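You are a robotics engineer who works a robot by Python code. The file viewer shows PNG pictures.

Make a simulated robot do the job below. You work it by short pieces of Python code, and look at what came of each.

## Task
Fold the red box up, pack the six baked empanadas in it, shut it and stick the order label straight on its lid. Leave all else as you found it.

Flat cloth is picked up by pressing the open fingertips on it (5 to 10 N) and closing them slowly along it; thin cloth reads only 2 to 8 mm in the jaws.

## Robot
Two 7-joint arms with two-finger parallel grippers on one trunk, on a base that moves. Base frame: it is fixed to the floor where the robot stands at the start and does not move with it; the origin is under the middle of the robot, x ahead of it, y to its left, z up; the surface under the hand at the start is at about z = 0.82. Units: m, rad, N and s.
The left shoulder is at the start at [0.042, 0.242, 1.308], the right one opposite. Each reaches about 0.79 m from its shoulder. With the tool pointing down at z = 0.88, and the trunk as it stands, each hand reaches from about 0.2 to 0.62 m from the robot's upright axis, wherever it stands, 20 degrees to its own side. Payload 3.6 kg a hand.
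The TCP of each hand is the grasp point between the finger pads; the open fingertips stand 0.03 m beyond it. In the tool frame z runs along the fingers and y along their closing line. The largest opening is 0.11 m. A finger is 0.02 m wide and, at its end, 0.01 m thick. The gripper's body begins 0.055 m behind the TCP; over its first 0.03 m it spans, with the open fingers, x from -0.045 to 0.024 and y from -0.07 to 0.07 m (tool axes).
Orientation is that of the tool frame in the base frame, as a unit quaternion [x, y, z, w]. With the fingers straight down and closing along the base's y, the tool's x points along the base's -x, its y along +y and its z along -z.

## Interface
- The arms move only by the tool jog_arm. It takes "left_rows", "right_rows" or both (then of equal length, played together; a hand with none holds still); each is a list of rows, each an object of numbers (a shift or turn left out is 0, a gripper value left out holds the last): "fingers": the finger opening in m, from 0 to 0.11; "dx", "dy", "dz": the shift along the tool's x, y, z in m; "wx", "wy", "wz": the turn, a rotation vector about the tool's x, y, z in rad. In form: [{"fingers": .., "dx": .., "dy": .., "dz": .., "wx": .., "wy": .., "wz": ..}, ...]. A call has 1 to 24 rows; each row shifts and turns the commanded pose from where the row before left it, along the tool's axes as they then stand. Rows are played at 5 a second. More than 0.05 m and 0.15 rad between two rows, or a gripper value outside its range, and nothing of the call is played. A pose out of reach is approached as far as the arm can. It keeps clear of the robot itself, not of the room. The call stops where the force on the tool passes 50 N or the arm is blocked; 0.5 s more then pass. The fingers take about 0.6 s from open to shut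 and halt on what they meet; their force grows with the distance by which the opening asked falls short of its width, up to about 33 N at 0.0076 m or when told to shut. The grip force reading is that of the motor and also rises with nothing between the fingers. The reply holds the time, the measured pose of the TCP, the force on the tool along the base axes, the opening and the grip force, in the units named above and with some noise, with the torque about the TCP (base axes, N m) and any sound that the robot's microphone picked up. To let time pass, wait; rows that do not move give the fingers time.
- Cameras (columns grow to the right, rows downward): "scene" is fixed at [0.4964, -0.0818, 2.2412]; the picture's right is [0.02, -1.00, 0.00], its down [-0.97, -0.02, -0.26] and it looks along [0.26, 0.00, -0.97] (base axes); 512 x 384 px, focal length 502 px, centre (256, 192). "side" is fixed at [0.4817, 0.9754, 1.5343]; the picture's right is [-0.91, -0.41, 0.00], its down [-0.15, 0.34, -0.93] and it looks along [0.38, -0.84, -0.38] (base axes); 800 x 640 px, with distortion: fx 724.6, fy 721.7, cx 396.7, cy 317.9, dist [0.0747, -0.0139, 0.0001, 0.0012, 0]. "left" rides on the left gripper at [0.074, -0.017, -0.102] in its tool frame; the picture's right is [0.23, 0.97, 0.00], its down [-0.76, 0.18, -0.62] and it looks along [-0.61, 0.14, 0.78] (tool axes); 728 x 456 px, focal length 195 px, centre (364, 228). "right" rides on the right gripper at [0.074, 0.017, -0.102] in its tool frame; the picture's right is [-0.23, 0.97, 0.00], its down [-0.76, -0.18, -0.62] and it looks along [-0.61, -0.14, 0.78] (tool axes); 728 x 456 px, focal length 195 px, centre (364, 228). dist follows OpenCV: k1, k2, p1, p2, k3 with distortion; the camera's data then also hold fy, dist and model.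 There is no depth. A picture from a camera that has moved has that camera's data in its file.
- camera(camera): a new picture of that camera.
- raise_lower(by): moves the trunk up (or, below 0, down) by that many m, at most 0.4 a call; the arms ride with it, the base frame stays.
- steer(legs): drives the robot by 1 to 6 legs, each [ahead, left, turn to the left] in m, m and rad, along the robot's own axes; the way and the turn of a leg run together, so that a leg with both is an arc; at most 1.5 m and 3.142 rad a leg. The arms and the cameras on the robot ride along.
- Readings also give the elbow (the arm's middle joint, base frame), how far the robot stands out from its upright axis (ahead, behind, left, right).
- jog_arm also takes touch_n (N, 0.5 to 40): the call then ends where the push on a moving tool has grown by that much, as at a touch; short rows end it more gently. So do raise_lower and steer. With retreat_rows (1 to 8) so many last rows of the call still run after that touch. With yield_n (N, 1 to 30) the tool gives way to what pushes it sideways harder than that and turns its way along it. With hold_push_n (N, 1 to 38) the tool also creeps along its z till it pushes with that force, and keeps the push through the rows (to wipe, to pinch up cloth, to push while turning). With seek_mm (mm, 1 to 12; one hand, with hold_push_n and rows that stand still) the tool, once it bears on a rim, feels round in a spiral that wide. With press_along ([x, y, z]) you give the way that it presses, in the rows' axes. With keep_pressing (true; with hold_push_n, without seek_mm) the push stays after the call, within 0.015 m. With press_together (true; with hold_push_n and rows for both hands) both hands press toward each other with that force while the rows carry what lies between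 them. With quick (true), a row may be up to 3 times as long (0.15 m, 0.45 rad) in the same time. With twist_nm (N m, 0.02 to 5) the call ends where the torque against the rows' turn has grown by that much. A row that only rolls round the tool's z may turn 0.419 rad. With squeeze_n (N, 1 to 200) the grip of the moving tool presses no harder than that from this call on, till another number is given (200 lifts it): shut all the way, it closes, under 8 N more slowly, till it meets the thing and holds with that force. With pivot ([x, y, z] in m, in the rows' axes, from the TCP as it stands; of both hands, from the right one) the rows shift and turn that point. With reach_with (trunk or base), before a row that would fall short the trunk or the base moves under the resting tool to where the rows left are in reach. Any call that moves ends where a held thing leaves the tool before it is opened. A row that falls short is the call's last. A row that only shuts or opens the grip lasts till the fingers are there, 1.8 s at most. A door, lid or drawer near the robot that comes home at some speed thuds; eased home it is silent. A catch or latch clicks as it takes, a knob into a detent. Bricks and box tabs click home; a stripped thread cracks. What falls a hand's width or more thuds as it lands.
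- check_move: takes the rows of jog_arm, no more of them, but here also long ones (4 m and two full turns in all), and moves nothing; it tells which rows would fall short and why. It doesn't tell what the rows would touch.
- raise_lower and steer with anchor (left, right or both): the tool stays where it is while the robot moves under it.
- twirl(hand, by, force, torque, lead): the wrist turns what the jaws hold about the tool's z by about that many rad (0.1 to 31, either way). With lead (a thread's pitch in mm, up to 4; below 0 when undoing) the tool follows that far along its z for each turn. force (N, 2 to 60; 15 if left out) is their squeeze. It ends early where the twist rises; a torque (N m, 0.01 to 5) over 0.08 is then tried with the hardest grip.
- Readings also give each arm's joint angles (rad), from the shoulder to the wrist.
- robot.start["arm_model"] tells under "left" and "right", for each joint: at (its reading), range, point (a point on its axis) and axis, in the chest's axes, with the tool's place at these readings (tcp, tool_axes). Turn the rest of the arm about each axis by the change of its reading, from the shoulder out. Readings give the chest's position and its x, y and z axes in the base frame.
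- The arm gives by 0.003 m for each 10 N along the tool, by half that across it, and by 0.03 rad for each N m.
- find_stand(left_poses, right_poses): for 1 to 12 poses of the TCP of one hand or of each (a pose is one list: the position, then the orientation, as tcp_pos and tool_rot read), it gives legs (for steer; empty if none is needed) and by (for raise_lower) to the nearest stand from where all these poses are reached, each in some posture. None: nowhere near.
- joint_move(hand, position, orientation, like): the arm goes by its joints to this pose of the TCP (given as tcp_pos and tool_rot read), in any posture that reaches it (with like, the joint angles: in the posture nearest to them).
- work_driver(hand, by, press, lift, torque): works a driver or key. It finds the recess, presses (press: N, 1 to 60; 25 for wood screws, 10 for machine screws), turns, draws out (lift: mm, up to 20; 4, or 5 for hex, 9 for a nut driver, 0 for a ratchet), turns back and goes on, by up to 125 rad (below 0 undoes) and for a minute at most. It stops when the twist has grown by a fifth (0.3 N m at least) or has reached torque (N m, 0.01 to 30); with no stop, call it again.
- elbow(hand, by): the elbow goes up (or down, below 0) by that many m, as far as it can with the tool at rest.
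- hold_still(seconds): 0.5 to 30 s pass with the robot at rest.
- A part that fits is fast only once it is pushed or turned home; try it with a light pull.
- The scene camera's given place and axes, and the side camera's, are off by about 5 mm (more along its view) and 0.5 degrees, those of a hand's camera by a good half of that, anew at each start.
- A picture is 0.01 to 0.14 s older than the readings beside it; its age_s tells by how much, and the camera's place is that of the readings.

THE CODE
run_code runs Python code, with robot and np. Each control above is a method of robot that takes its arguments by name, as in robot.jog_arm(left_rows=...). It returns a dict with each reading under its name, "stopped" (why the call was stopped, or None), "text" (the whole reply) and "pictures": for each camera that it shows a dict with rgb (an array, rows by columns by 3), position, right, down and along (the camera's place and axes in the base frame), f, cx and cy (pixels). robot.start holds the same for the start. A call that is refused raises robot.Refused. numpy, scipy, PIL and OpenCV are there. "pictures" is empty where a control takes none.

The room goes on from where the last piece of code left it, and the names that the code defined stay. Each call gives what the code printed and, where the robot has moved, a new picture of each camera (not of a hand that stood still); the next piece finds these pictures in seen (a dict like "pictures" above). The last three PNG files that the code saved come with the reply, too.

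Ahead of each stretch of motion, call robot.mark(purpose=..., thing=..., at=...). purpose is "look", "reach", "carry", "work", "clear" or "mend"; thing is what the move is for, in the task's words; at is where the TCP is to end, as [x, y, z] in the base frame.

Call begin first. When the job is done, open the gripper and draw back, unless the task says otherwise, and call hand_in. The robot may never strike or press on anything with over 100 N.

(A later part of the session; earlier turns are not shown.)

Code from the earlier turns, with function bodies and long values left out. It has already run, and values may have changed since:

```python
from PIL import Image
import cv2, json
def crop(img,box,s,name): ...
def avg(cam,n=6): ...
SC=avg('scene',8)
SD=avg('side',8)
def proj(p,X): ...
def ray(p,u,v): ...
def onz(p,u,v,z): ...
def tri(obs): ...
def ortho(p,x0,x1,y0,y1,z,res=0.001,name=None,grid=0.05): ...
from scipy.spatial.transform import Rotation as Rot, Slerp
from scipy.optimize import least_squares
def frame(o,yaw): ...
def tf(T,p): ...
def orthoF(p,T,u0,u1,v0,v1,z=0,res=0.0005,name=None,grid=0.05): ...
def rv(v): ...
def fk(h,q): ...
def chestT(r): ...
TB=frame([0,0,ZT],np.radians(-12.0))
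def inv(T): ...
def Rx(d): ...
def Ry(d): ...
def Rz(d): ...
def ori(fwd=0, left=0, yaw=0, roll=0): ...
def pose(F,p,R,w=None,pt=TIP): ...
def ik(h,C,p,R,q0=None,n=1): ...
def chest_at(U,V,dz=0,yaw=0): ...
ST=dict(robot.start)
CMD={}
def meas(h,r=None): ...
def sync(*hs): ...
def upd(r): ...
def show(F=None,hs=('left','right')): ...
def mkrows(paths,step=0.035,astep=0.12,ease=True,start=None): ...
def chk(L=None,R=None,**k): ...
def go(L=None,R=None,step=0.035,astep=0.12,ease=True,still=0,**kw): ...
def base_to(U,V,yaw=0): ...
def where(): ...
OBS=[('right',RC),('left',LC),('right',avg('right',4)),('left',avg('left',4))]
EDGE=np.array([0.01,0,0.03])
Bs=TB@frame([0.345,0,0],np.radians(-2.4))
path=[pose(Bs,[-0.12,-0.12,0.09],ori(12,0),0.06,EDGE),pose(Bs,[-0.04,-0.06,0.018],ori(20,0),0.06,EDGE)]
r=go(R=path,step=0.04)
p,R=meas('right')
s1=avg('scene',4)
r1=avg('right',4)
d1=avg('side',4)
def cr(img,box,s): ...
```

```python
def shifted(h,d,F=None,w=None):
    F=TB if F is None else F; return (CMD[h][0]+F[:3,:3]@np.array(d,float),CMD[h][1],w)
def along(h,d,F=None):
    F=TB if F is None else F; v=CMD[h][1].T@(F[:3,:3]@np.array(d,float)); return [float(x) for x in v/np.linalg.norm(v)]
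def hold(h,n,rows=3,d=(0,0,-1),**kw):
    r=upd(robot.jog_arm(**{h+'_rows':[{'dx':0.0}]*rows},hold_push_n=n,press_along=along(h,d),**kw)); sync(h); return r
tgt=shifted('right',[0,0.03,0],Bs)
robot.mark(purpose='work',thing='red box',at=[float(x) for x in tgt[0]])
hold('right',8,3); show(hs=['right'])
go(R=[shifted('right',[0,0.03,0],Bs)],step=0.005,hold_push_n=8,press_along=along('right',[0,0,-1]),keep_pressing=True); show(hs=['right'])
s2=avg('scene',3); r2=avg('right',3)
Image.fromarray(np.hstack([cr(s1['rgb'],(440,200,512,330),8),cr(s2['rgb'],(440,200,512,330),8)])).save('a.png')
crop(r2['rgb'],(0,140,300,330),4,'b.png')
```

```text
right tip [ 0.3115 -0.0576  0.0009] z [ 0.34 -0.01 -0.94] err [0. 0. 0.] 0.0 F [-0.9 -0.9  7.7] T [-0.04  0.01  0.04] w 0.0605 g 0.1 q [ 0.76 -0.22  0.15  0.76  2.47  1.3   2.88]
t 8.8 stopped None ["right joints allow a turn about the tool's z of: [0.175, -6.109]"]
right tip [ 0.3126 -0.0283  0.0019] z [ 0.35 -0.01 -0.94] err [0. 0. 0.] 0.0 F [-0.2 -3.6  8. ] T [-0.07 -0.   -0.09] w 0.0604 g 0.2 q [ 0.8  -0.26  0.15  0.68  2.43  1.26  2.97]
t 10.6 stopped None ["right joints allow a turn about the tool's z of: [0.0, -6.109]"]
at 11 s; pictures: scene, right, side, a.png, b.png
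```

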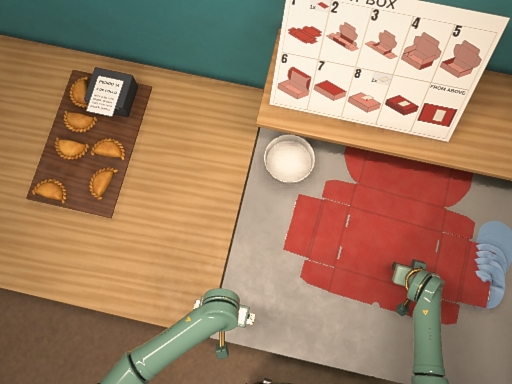

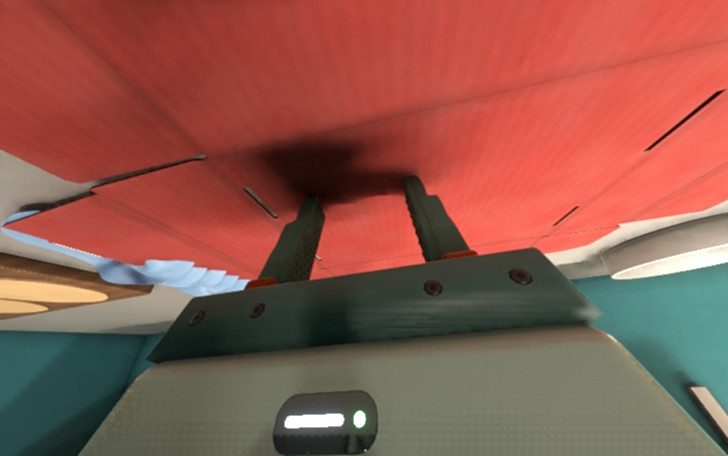

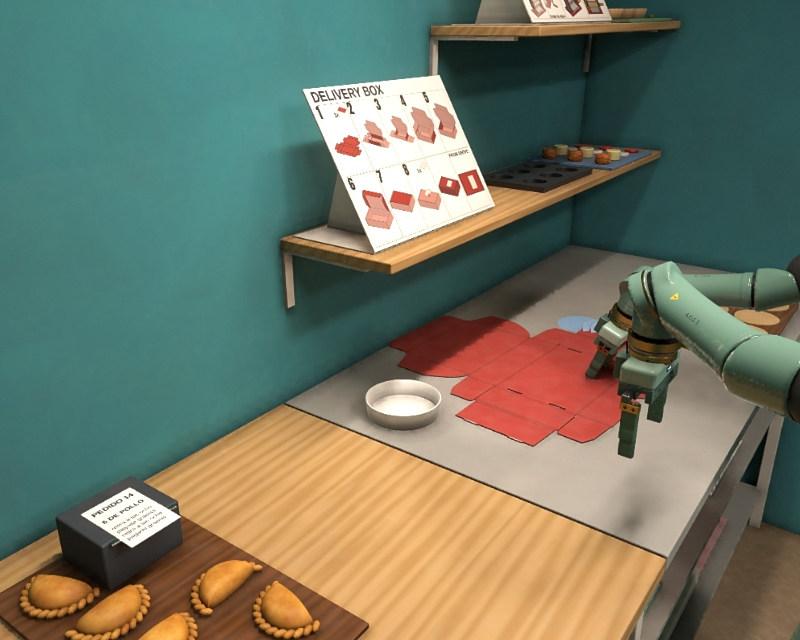

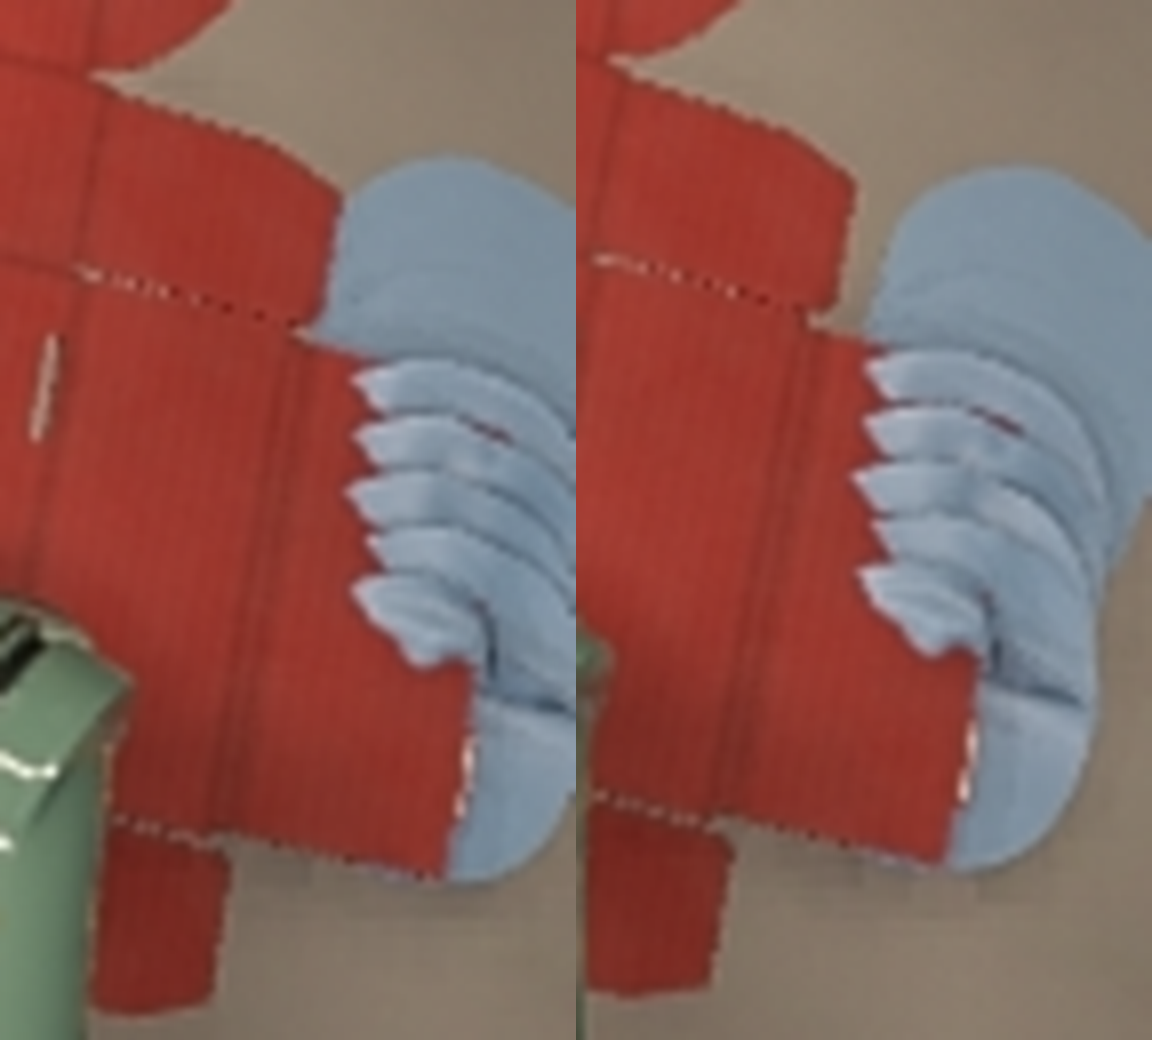

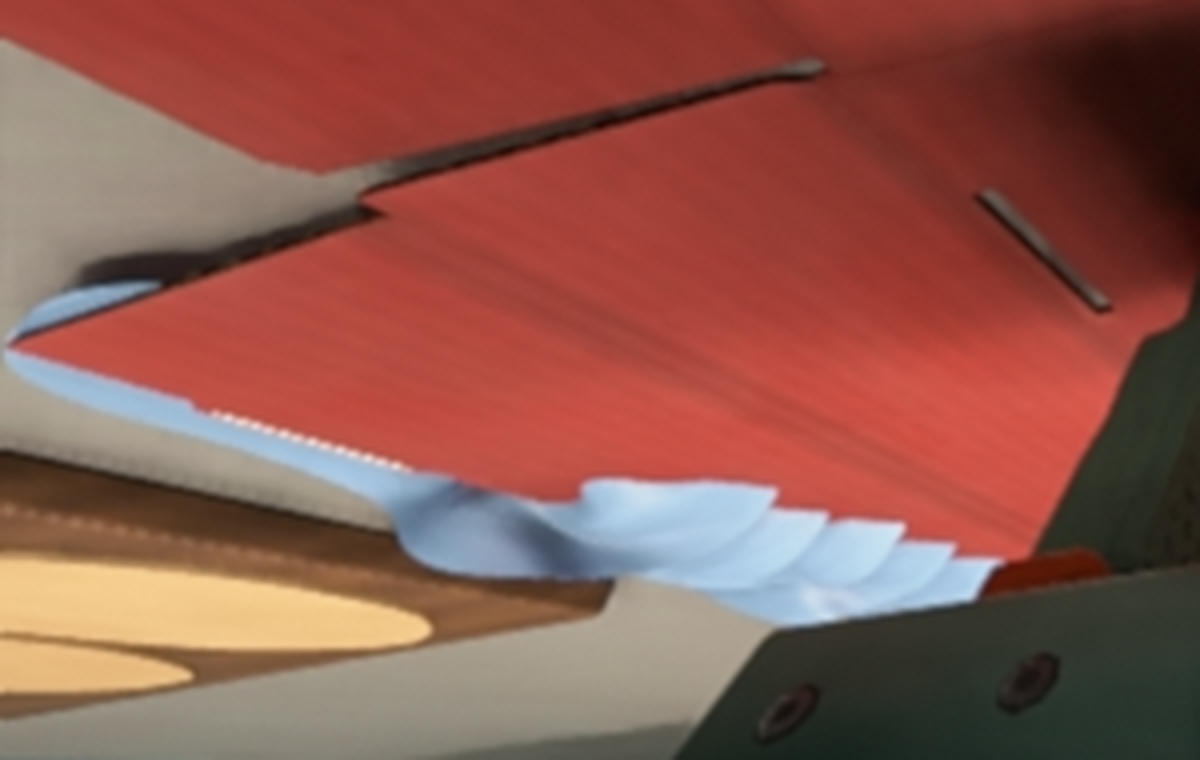

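```python
ZT=0.82; TB[2,3]=ZT; TH=0.0028
def fixcam(p,c):
    # c: shift (camera axes), turn (camera axes)
    A=np.stack([p['right'],p['down'],p['along']],1); A=Rot.from_matrix(A).as_matrix(); A2=A@rv(c[3:6]); q=dict(p)
    q['position']=p['position']+A@c[:3]; q['right'],q['down'],q['along']=A2.T; return q
def segs(D):
    a,b,h,e,so,si,lb,lf,ll,lt=D; S=[]
    for s in (1,-1):
        S+=[((-a-h,s*0.02),(-a-h,s*(b-0.006)),(-1,0)),((-a-0.008,s*e),(-a-0.05,s*e),(0,s)),((a+0.008,s*e),(a+0.05,s*e),(0,s)),
            ((-0.024,s*si),(0.024,s*si),(0,s)),((-0.082,s*si),(-0.07,s*si),(0,s)),((0.082,s*si),(0.07,s*si),(0,s)),
            ((-so-0.002,s*0.23),(-so+0.001,s*0.283),(-1,0)),((so+0.002,s*0.23),(so-0.001,s*0.283),(1,0)),
            ((0.255,s*lf),(0.305,s*lf),(0,s)),((0.355,s*lb),(0.39,s*lb),(0,s))]
    S+=[((lt,-0.09),(lt,0.02),(1,0))]
    return S
D0=np.array([0.091,0.135,0.073,0.221,0.086,0.288,0.122,0.191,0.343,0.41])
def redness(im):
    f=im.astype(np.float32); return cv2.GaussianBlur(f[...,0]-0.5*(f[...,1]+f[...,2]),(0,0),0.5)
def samp(A,uv): 
    uv=np.asarray(uv,np.float32); return cv2.remap(A,uv[...,0].reshape(1,-1)-0.5,uv[...,1].reshape(1,-1)-0.5,cv2.INTER_LINEAR).reshape(uv.shape[:-1])
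views=[('scene',SC),('side',SD)]+OBS[:5]
names=['scene','side','left','right']
def unpack(x): return {n:x[6*i:6*i+6] for i,n in enumerate(names)},frame([x[24],x[25],ZT+TH],x[26]),x[27:37]
x=np.r_[np.zeros(24),0.708,-0.481,np.radians(-14.4),D0]
def model_pts(D):
    P_=[];N_=[];Tn=[]
    for (p0,p1,n),(q0,q1,_) in zip(segs(D),segs(D0)):
        k=max(2,int(np.hypot(q1[0]-q0[0],q1[1]-q0[1])/0.008))
        for t in np.linspace(0,1,k): P_.append([p0[0]+t*(p1[0]-p0[0]),p0[1]+t*(p1[1]-p0[1]),0]); N_.append([n[0],n[1],0]); Tn.append([-n[1],n[0],0])
    return np.array(P_),np.array(N_,float),np.array(Tn,float)
RED=[redness(p['rgb']) for n,p in views]
for it,rng in enumerate((0.022,0.012,0.007,0.006)):
    c,F,D=unpack(x); Pm,Nm,Tm=model_pts(D); M=[]
    for (n,p),A in zip(views,RED):
        q=fixcam(p,c[n]); m=[]
        for i in range(len(Pm)):
            W=tf(F,Pm[i])
            if (W-q['position'])@q['along']<0.02: continue
            uv=proj(q,W); t=proj(q,tf(F,Pm[i]+0.001*Tm[i]))-uv; t/=np.linalg.norm(t); nn=np.array([-t[1],t[0]])
            dn=proj(q,tf(F,Pm[i]+0.001*Nm[i]))-uv; sc=dn@nn
            if sc<0: nn=-nn; sc=-sc
            L=max(3.0,rng*1000*sc); ss=np.linspace(-L,L,61); U=uv+np.outer(ss,nn)
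            if U.min()<2 or U[:,0].max()>A.shape[1]-2 or U[:,1].max()>A.shape[0]-2: continue
            v=samp(A,U); hi=np.median(v[:6]); lo=np.median(v[-6:]); g=samp(p['rgb'][...,1].astype(np.float32),U); b=samp(p['rgb'][...,2].astype(np.float32),U); rr=samp(p['rgb'][...,0].astype(np.float32),U)
            if hi<50 or lo>0.45*hi or g[:6].mean()>0.55*rr[:6].mean() or (g[-6:].mean()>rr[-6:].mean()+3 and b[-6:].mean()<g[-6:].mean()+8): continue
            k=np.argmax(v<(hi+lo)/2); s=np.interp((hi+lo)/2,[v[k],v[k-1]],[ss[k],ss[k-1]]); m.append((i,uv+s*nn,nn))
        M.append(m)
    def res(x):
        c,F,D=unpack(x); Pm,_,_=model_pts(D); o=[]
        for (n,p),m in zip(views,M):
            if not m: continue
            q=fixcam(p,c[n]); uv=proj(q,tf(F,Pm[[a[0] for a in m]])); o.append(((uv-np.array([a[1] for a in m]))*np.array([a[2] for a in m])).sum(1)/0.8)
        for n in names:
            s=0.55 if n in('left','right') else 1; o.append(c[n]/(s*np.r_[0.004,0.004,0.007,[0.007]*3]))
        o.append((D-D0)/0.003); return np.concatenate(o)
    sol=least_squares(res,x,loss='soft_l1',x_scale=0.01); x=sol.x; print([len(m) for m in M],np.round(np.median(np.abs(sol.fun)),2))
CAL,BF,D=unpack(x)
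for n in names: print(n,np.round(CAL[n][:3]*1000,1),np.round(np.degrees(CAL[n][3:]),2))
print(np.round(tf(inv(TB),BF[:3,3]),4),np.degrees(x[26]),np.round(D,4))
def cam(n,k=3): return fixcam(avg(n,k),CAL[n])
orthoF(fixcam(SC,CAL['scene']),TB,-0.05,0.6,-0.4,0.5,0,0.0008,'a.png'); orthoF(fixcam(s2,CAL['scene']),TB,0.15,0.6,-0.4,-0.05,0.003,0.0005,'b.png'); orthoF(fixcam(OBS[2][1],CAL['right']),TB,-0.05,0.6,-0.6,0.3,0,0.0008,'c.png')
```

```text
[92, 98, 29, 25, 66, 30, 32] 0.16
[95, 101, 29, 34, 69, 33, 33] 0.12
[96, 104, 29, 35, 70, 32, 35] 0.1
[96, 104, 29, 34, 70, 33, 35] 0.1
scene [ 0.3 -1.1 -1.7] [0.39 0.21 0.38]
side [ 1.2 -0.6  9.8] [-0.06  0.23  0.13]
left [-1.4  0.9 -4.8] [-0.09  0.18 -0.03]
right [-1.1 -4.   7.5] [-0.1   0.1  -0.03]
[ 0.3505 -0.0023  0.0028] -14.920253036265835 [0.0909 0.135  0.0729 0.2219 0.0862 0.2887 0.1223 0.1905 0.343  0.41  ]
at 11 s; pictures: a.png, b.png, c.png
```

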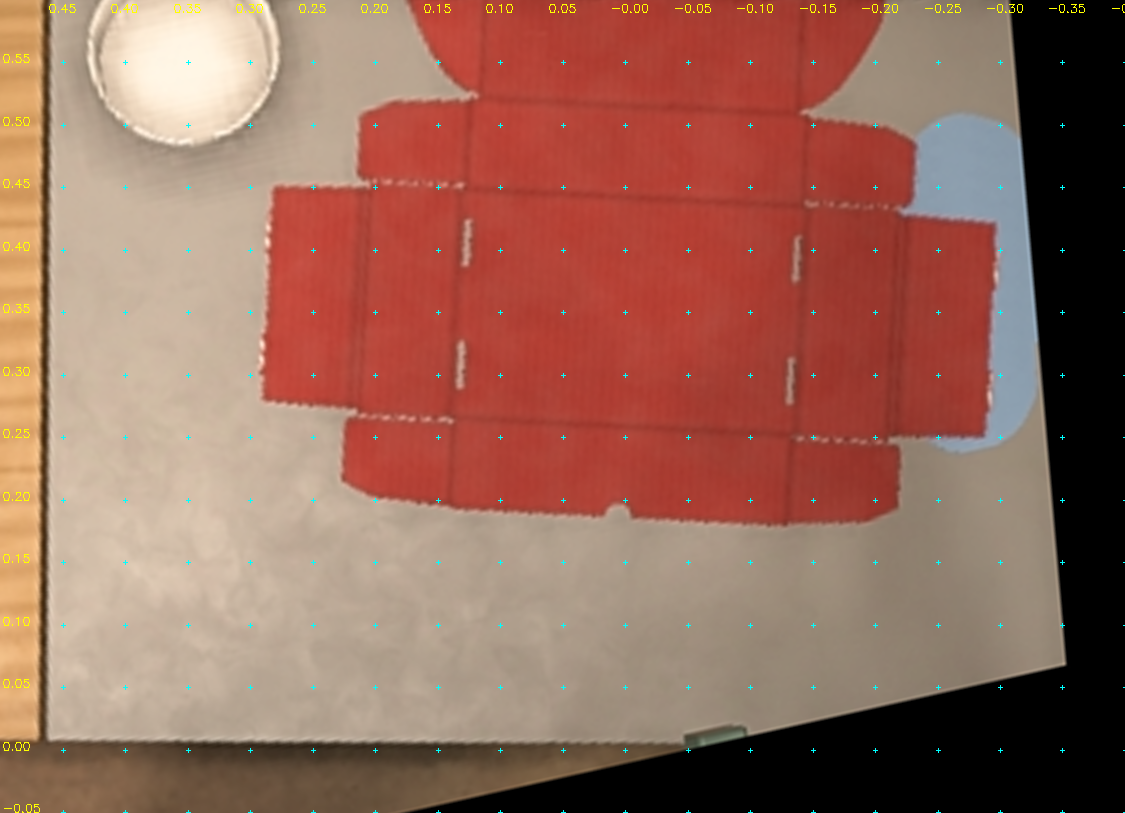

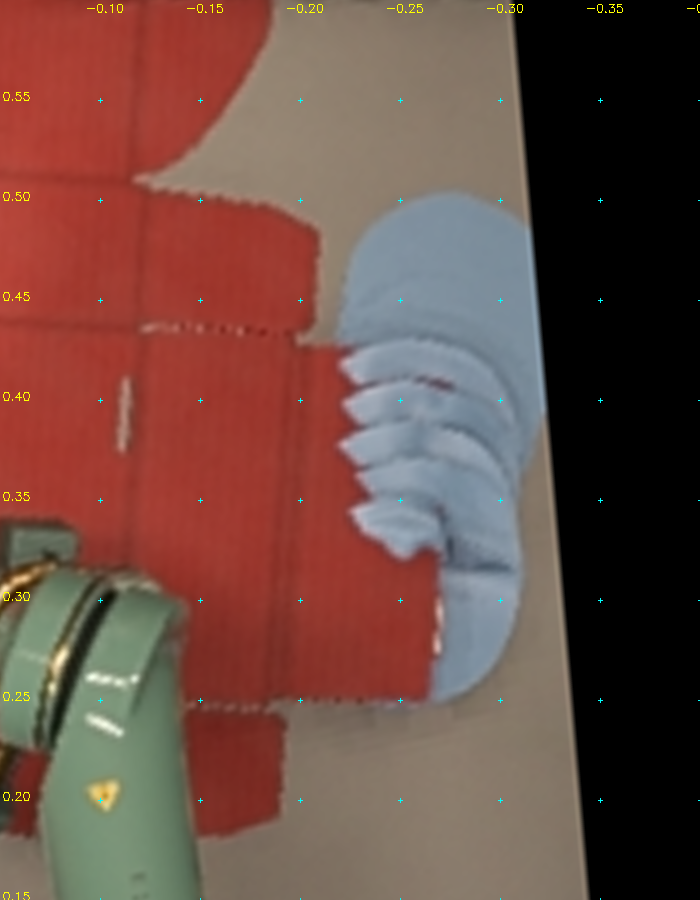

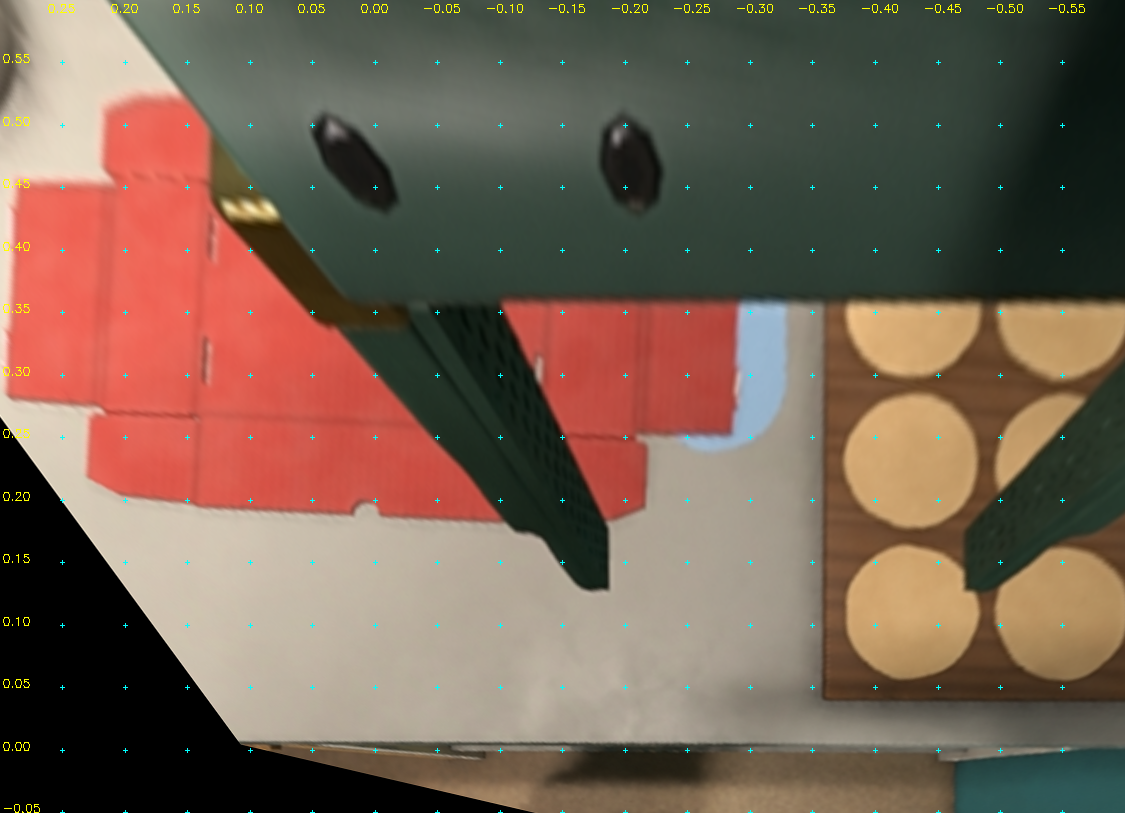

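```python
TB[:3,3]+=TB[:3,0]*0.006
Bs=TB@frame([0.3445+0.001,-0.0023+0.028,0],np.radians(-2.9))
Lp=[pose(Bs,[-0.12,0.16,0.09],ori(18,-4),0.06,EDGE),pose(Bs,[-0.04,0.07,0.02],ori(27,0),0.06,EDGE)]
chk(L=Lp+[pose(Bs,[-0.04,0.07,0.0],ori(27,0),0.06,EDGE)])
Rp=pose(TB,[0.326,-0.283,0.0],ori(28,0),0.0,EDGE)
chk(R=[shifted('right',[0,0,0.05]),Rp])
C=chestT(ST)
for P_ in (Rp,pose(TB,[0.30,-0.283,0.08],ori(28,0),0.0,EDGE)):
    print(ik('right',C,P_[0],P_[1],[0.8,0.2,-0.6,0.8,1.2,-1.3,0.9]))
print(ik('left',C,Lp[1][0],Lp[1][1],ST['left_joint angles']))
```

```text
check: left hand would fall short: row 2, 3 (row 2: the arm is stretched; short by 0.007 m and 0.0 rad; the last pose is in reach with the trunk moved by -0.1 m; with reach_with the robot looks for a place from which the rows are in reach)
check: every row is in reach
(np.float64(3.617066603214863e-05), array([ 0.93498513,  0.36587262, -0.64631681,  0.45061973,  1.03812491,
       -0.86829494,  0.11333535]), array([ 0.29637929, -0.640175  ,  1.13454484]))
(np.float64(2.590378328463621e-05), array([ 0.77315008,  0.60530129, -0.6033356 ,  1.1127806 ,  1.07605109,
       -1.26972675,  0.54297334]), array([ 0.23200551, -0.69669708,  1.12200209]))
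(np.float64(0.0036434233522279714), array([ 1.08469758, -0.31424625, -1.08872949,  0.19416201,  0.76335904,
       -0.89605439,  0.88735154]), array([ 0.40190386, -0.19474221,  1.16906654]))
at 11 s; pictures: scene, side
```

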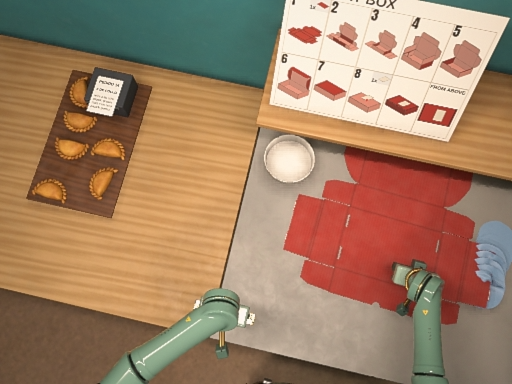

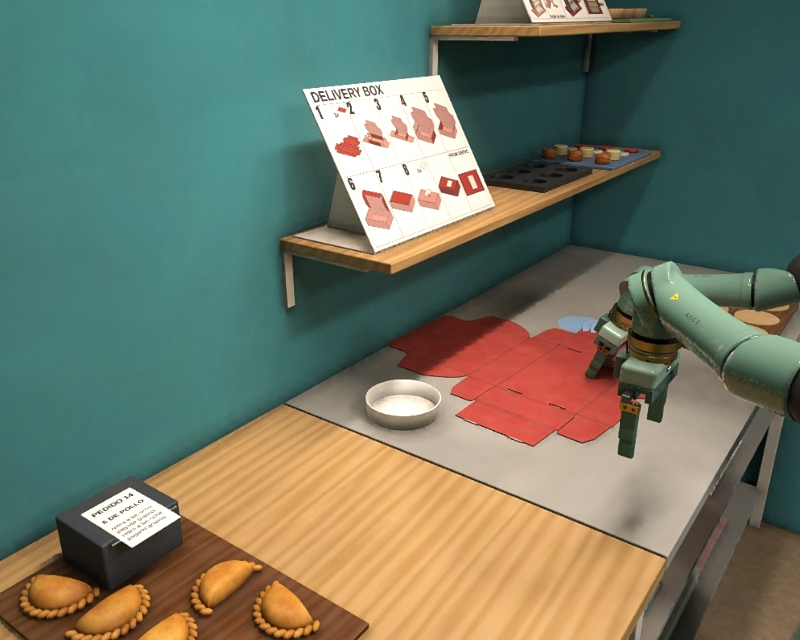

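```python
def q4(R): return [float(a) for a in Rot.from_matrix(R).as_quat()]
def L3(p): return [float(a) for a in p]
Rh=pose(TB,[0.30,-0.275,0.095],ori(28,0),0.0,EDGE); Lh=pose(Bs,[-0.06,0.10,0.085],ori(25,0),0.06,EDGE)
robot.mark(purpose='mend',thing='blue film discs caught on the red box',at=L3(Rh[0]))
go(L=[pose(Bs,[-0.2,0.30,0.13],ori(8,0),0.06,EDGE),Lh],R=[shifted('right',[0,-0.005,0.04],w=0.0),pose(TB,[0.29,-0.11,0.10],ori(26,0),0.0,EDGE)],step=0.04); show()
r=upd(robot.joint_move(hand='right',position=L3(Rh[0]),orientation=q4(Rh[1]),like=[0.77,0.6,-0.6,1.11,1.08,-1.27,0.54])); CMD['right']=Rh[:2]; show()
r=upd(robot.raise_lower(by=-0.05)); sync(); show(); where()
```

```text
left tip [0.2995 0.1277 0.0873] z [ 0.42 -0.02 -0.91] err [-0.2 -0.5 -1.9] 0.004 F [-0.8  0.9  0.2] T [ 0.01 -0.04  0.03] w 0.0604 g 0.0 q [ 1.    0.02 -1.07  0.97  0.91 -1.46  1.21]
right tip [ 0.2973 -0.1104  0.0997] z [ 0.44 -0.   -0.9 ] err [-1.6 -0.4 -4.6] 0.004 F [-0.7 -0.4  0.1] T [-0.02  0.02 -0.02] w 0.0001 g 23.1 q [ 0.63 -0.17  0.12  1.31  2.44  1.7   2.56]
t 14.1 stopped None ["left joints allow a turn about the tool's z of: [4.363, -2.094]", "right joints allow a turn about the tool's z of: [0.524, -5.934]"]
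left tip [0.2996 0.1276 0.0874] z [ 0.42 -0.02 -0.91] err [-0.1 -0.6 -1.8] 0.004 F [-0.3 -1.2 -0.3] T [ 0.02 -0.03  0.01] w 0.0604 g 0.1 q [ 1.    0.02 -1.07  0.97  0.91 -1.46  1.21]
right tip [ 0.3075 -0.2761  0.0987] z [ 0.47 -0.   -0.88] err [-1.3 -1.1 -1. ] 0.003 F [ 0.7 -0.9 -0.3] T [0.02 0.02 0.  ] w 0.0001 g 23.0 q [ 0.77  0.62 -0.6   1.18  1.08 -1.33  0.6 ]
t 18.0 stopped None []
left tip [0.3001 0.1288 0.0389] z [ 0.42 -0.02 -0.91] err [0. 0. 0.] 0.0 F [ 0.1 -1.  -0.4] T [ 0.01 -0.02  0.  ] w 0.0604 g 0.1 q [ 0.81 -0.13 -0.58  1.04  0.55 -1.6   1.  ]
right tip [ 0.3082 -0.2741  0.05  ] z [ 0.47 -0.   -0.88] err [0. 0. 0.] 0.0 F [0.3 0.2 0.7] T [-0.01 -0.03  0.  ] w 0.0001 g 23.6 q [ 0.73  0.59 -0.47  1.25  1.04 -1.41  0.6 ]
t 19.2 stopped None []
base [-0.315  0.098] 0.03 chest [-0.282  0.097  0.439] [0.632, 0.318, 0.302, 0.478]
at 19 s; pictures: scene, right, left, side
```

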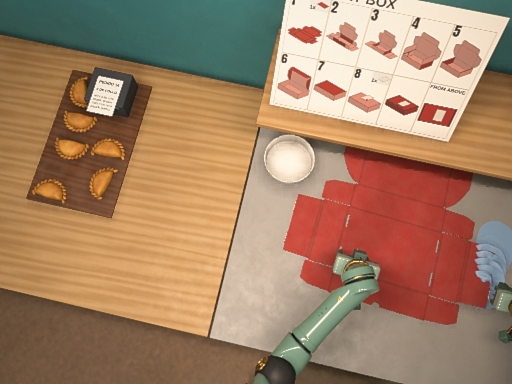

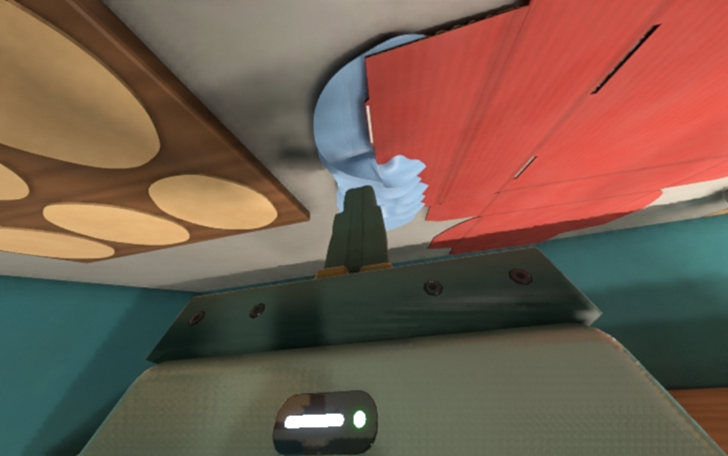

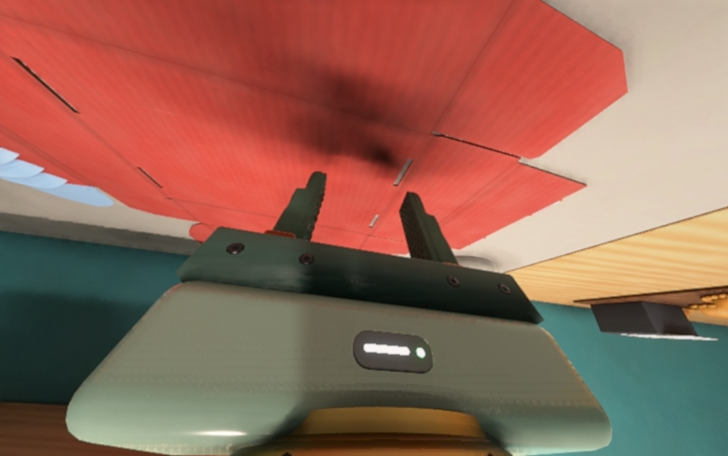

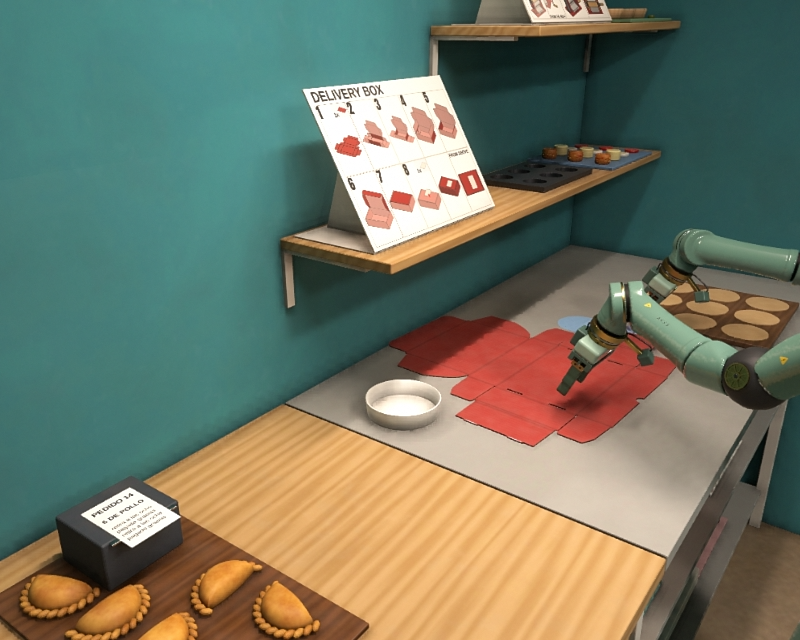

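```python
r3=cam('right',4); crop(r3['rgb'],(280,20,480,250),5,'a.png'); orthoF(r3,TB,0.2,0.52,-0.38,-0.15,0.005,0.0004,'b.png',0.025)
def drawtool(p,h,im,s=1,off=(0,0)):
    tp,R=meas(h); w=ST[h+'_width']
    for sg in (1,-1):
        pts=[tp+R@np.array([x,sg*(w/2+y),0.03]) for x,y in ((0.01,0),(0.01,0.01),(-0.01,0.01),(-0.01,0))]
        uv=(proj(p,np.array(pts))-off)*s; cv2.polylines(im,[uv.round().astype(np.int32)],True,(0,255,255),1)
l3=avg('left',4); r3r=avg('right',4)
a=cr(l3['rgb'],(280,150,450,240),6).copy(); drawtool(l3,'left',a,6,(280,150))
b=cr(l3['rgb'],(280,150,450,240),6).copy(); drawtool(fixcam(l3,CAL['left']),'left',b,6,(280,150))
c_=cr(r3r['rgb'],(280,160,450,220),6).copy(); drawtool(r3r,'right',c_,6,(280,160)); drawtool(fixcam(r3r,CAL['right']),'right',c_,6,(280,160))
Image.fromarray(np.vstack([a,b,c_])).save('c.png')
```

```text
at 19 s; pictures: a.png, b.png, c.png
```

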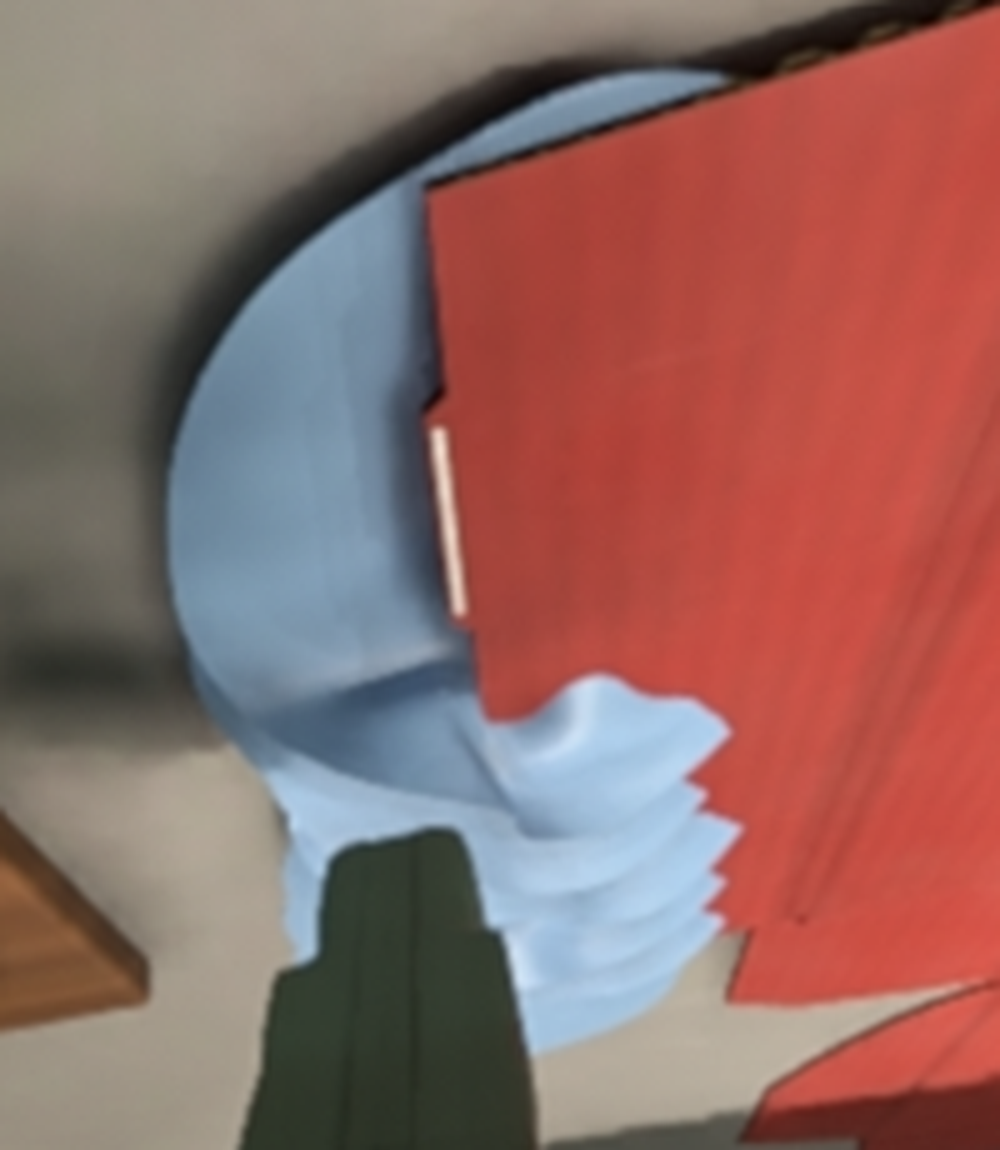

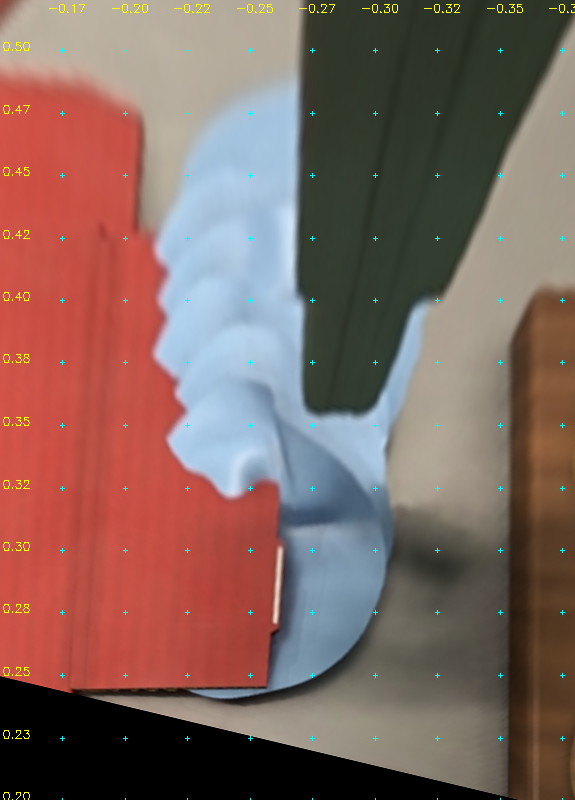

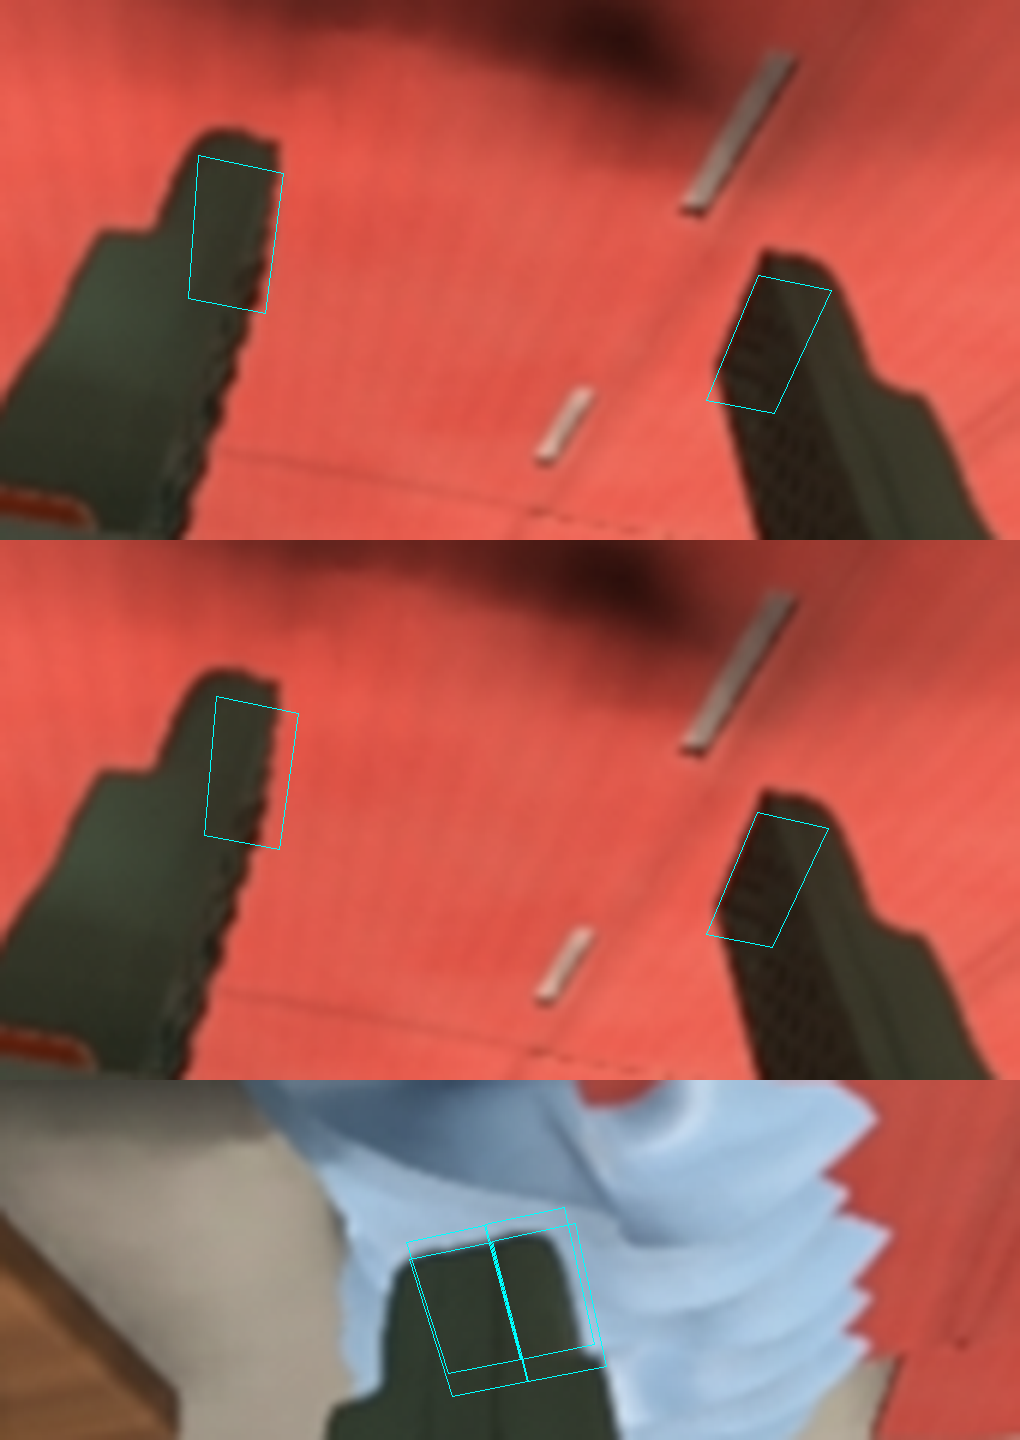

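```python
Rp=pose(TB,[0.327,-0.281,0.016],ori(27,0),None,EDGE); Lp=pose(Bs,[-0.04,0.085,0.010],ori(25,0),None,EDGE)
robot.mark(purpose='mend',thing='blue film discs caught on the red box',at=L3(Rp[0]))
go(L=[Lp],R=[Rp],step=0.02); show()
go(R=[shifted('right',[0,0,-0.02])],step=0.004,ease=False,touch_n=4); hold('right',8,3,keep_pressing=True); show(hs=['right'])
go(L=[shifted('left',[0,0,-0.014])],step=0.004,ease=False,touch_n=4); hold('left',10,3,keep_pressing=True); show()
r3=cam('right',3); crop(r3['rgb'],(260,40,500,260),5,'a.png')
```

```text
left tip [0.3185 0.1136 0.0139] z [ 0.42 -0.02 -0.91] err [-0.5  1.4 -0.3] 0.004 F [ 0.4 -0.   0.1] T [ 0.    0.03 -0.05] w 0.0604 g 0.0 q [ 0.92 -0.19 -0.63  0.75  0.49 -1.38  0.95]
right tip [ 0.3377 -0.2809  0.0197] z [ 0.46  0.   -0.89] err [ 1.7 -0.1 -0.9] 0.005 F [0.4 0.5 0.5] T [-0.02  0.04  0.  ] w 0.0001 g 23.2 q [ 0.84  0.49 -0.5   0.94  1.   -1.25  0.41]
t 20.4 stopped None ["left joints allow a turn about the tool's z of: [4.189, -2.269]", "right joints allow a turn about the tool's z of: [3.84, -3.491]"]
right tip [ 0.3367 -0.2818  0.0068] z [ 0.46  0.   -0.89] err [0. 0. 0.] 0.0 F [ 0.2 -0.5  7. ] T [-0.01 -0.1  -0.03] w 0.0001 g 23.0 q [ 0.84  0.48 -0.5   0.88  0.98 -1.19  0.37]
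t 23.0 stopped None ["right joints allow a turn about the tool's z of: [3.84, -3.491]"]
left tip [0.3185 0.1123 0.0071] z [ 0.43 -0.02 -0.9 ] err [0. 0. 0.] 0.0 F [-0.4  2.4 11. ] T [-0.07  0.01  0.05] w 0.06 g 0.1 q [ 0.93 -0.2  -0.64  0.7   0.48 -1.32  0.94]
right tip [ 0.3367 -0.2819  0.0067] z [ 0.46  0.   -0.89] err [-0.1 -0.  -0.1] 0.005 F [-1.3 -0.2  8.7] T [-0.02 -0.02  0.01] w 0.0001 g 23.3 q [ 0.84  0.47 -0.5   0.87  0.98 -1.18  0.36]
t 25.4 stopped None ["left joints allow a turn about the tool's z of: [4.189, -2.269]"]
at 25 s; pictures: scene, right, left, side, a.png
```

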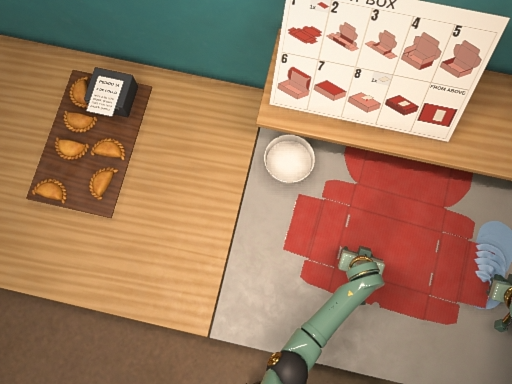

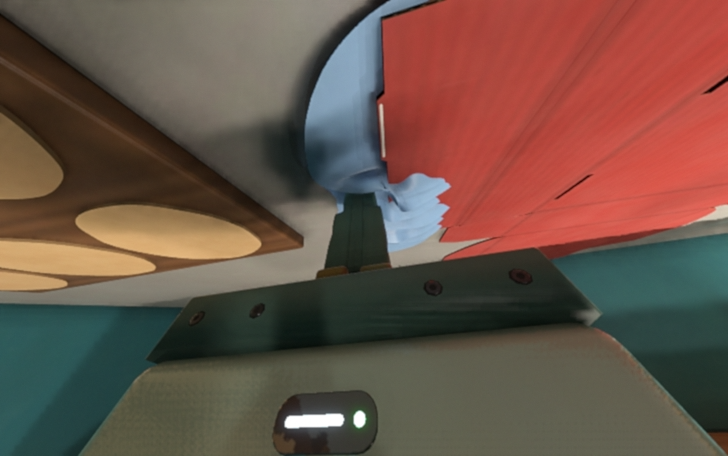

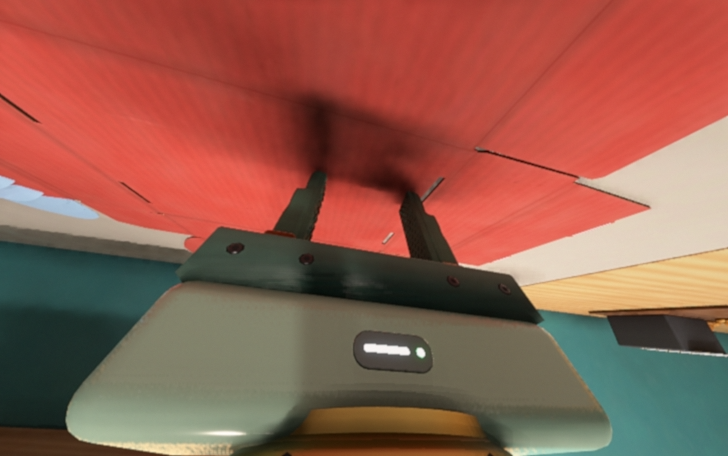

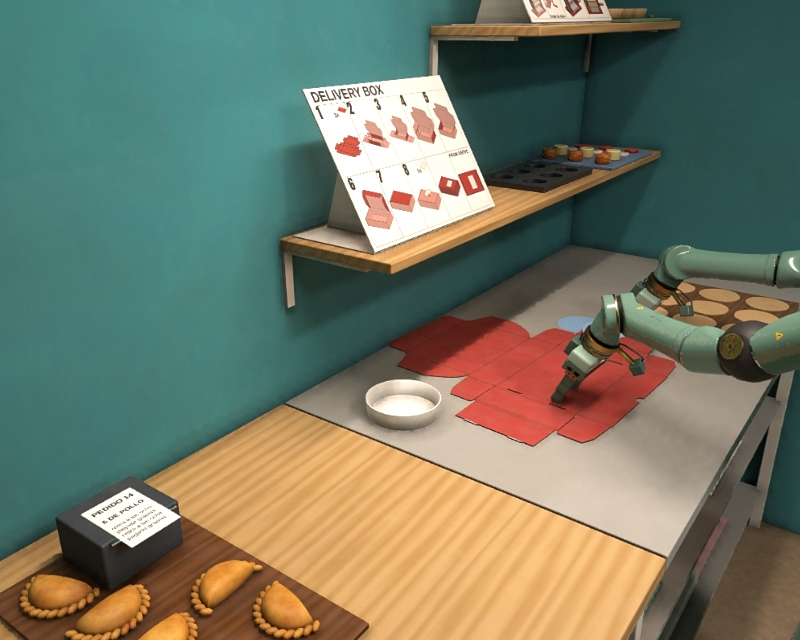

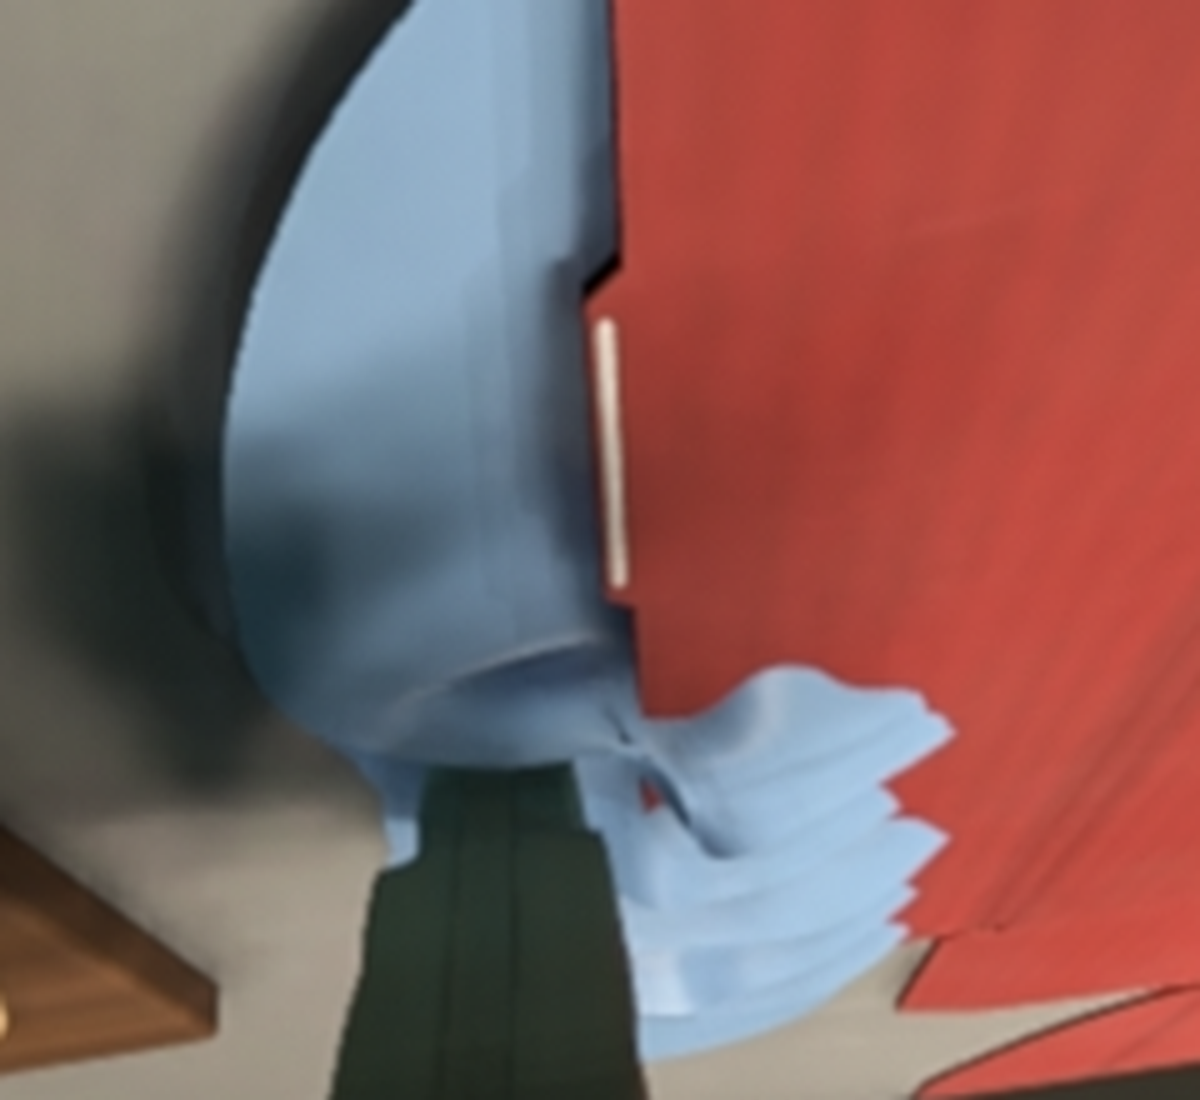

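```python
tgt=shifted('left',[0,0.025,0],Bs)
robot.mark(purpose='mend',thing='red box, out of the blue film discs',at=L3(tgt[0]))
go(L=[tgt],step=0.004,hold_push_n=10,press_along=along('left',[0,0,-1]),keep_pressing=True); show()
r3=cam('right',3); crop(r3['rgb'],(260,40,520,260),4.5,'a.png'); orthoF(cam('scene'),TB,0.15,0.6,-0.4,-0.05,0.003,0.0005,'b.png')
```

```text
left tip [0.3199 0.1333 0.0066] z [ 0.43 -0.03 -0.9 ] err [0. 0. 0.] 0.0 F [-2.  -6.6  7.9] T [-0.24  0.05 -0.06] w 0.0597 g 0.1 q [ 0.89 -0.14 -0.61  0.8   0.51 -1.36  0.91]
right tip [ 0.3363 -0.2795  0.0055] z [ 0.46  0.   -0.89] err [-0.6  2.2 -1.3] 0.005 F [0.5 1.1 8.2] T [0.05 0.01 0.02] w 0.0001 g 22.5 q [ 0.84  0.47 -0.5   0.88  0.98 -1.19  0.37]
t 27.3 stopped None ["left joints allow a turn about the tool's z of: [4.189, -2.269]"]
at 27 s; pictures: scene, left, side, a.png, b.png
```

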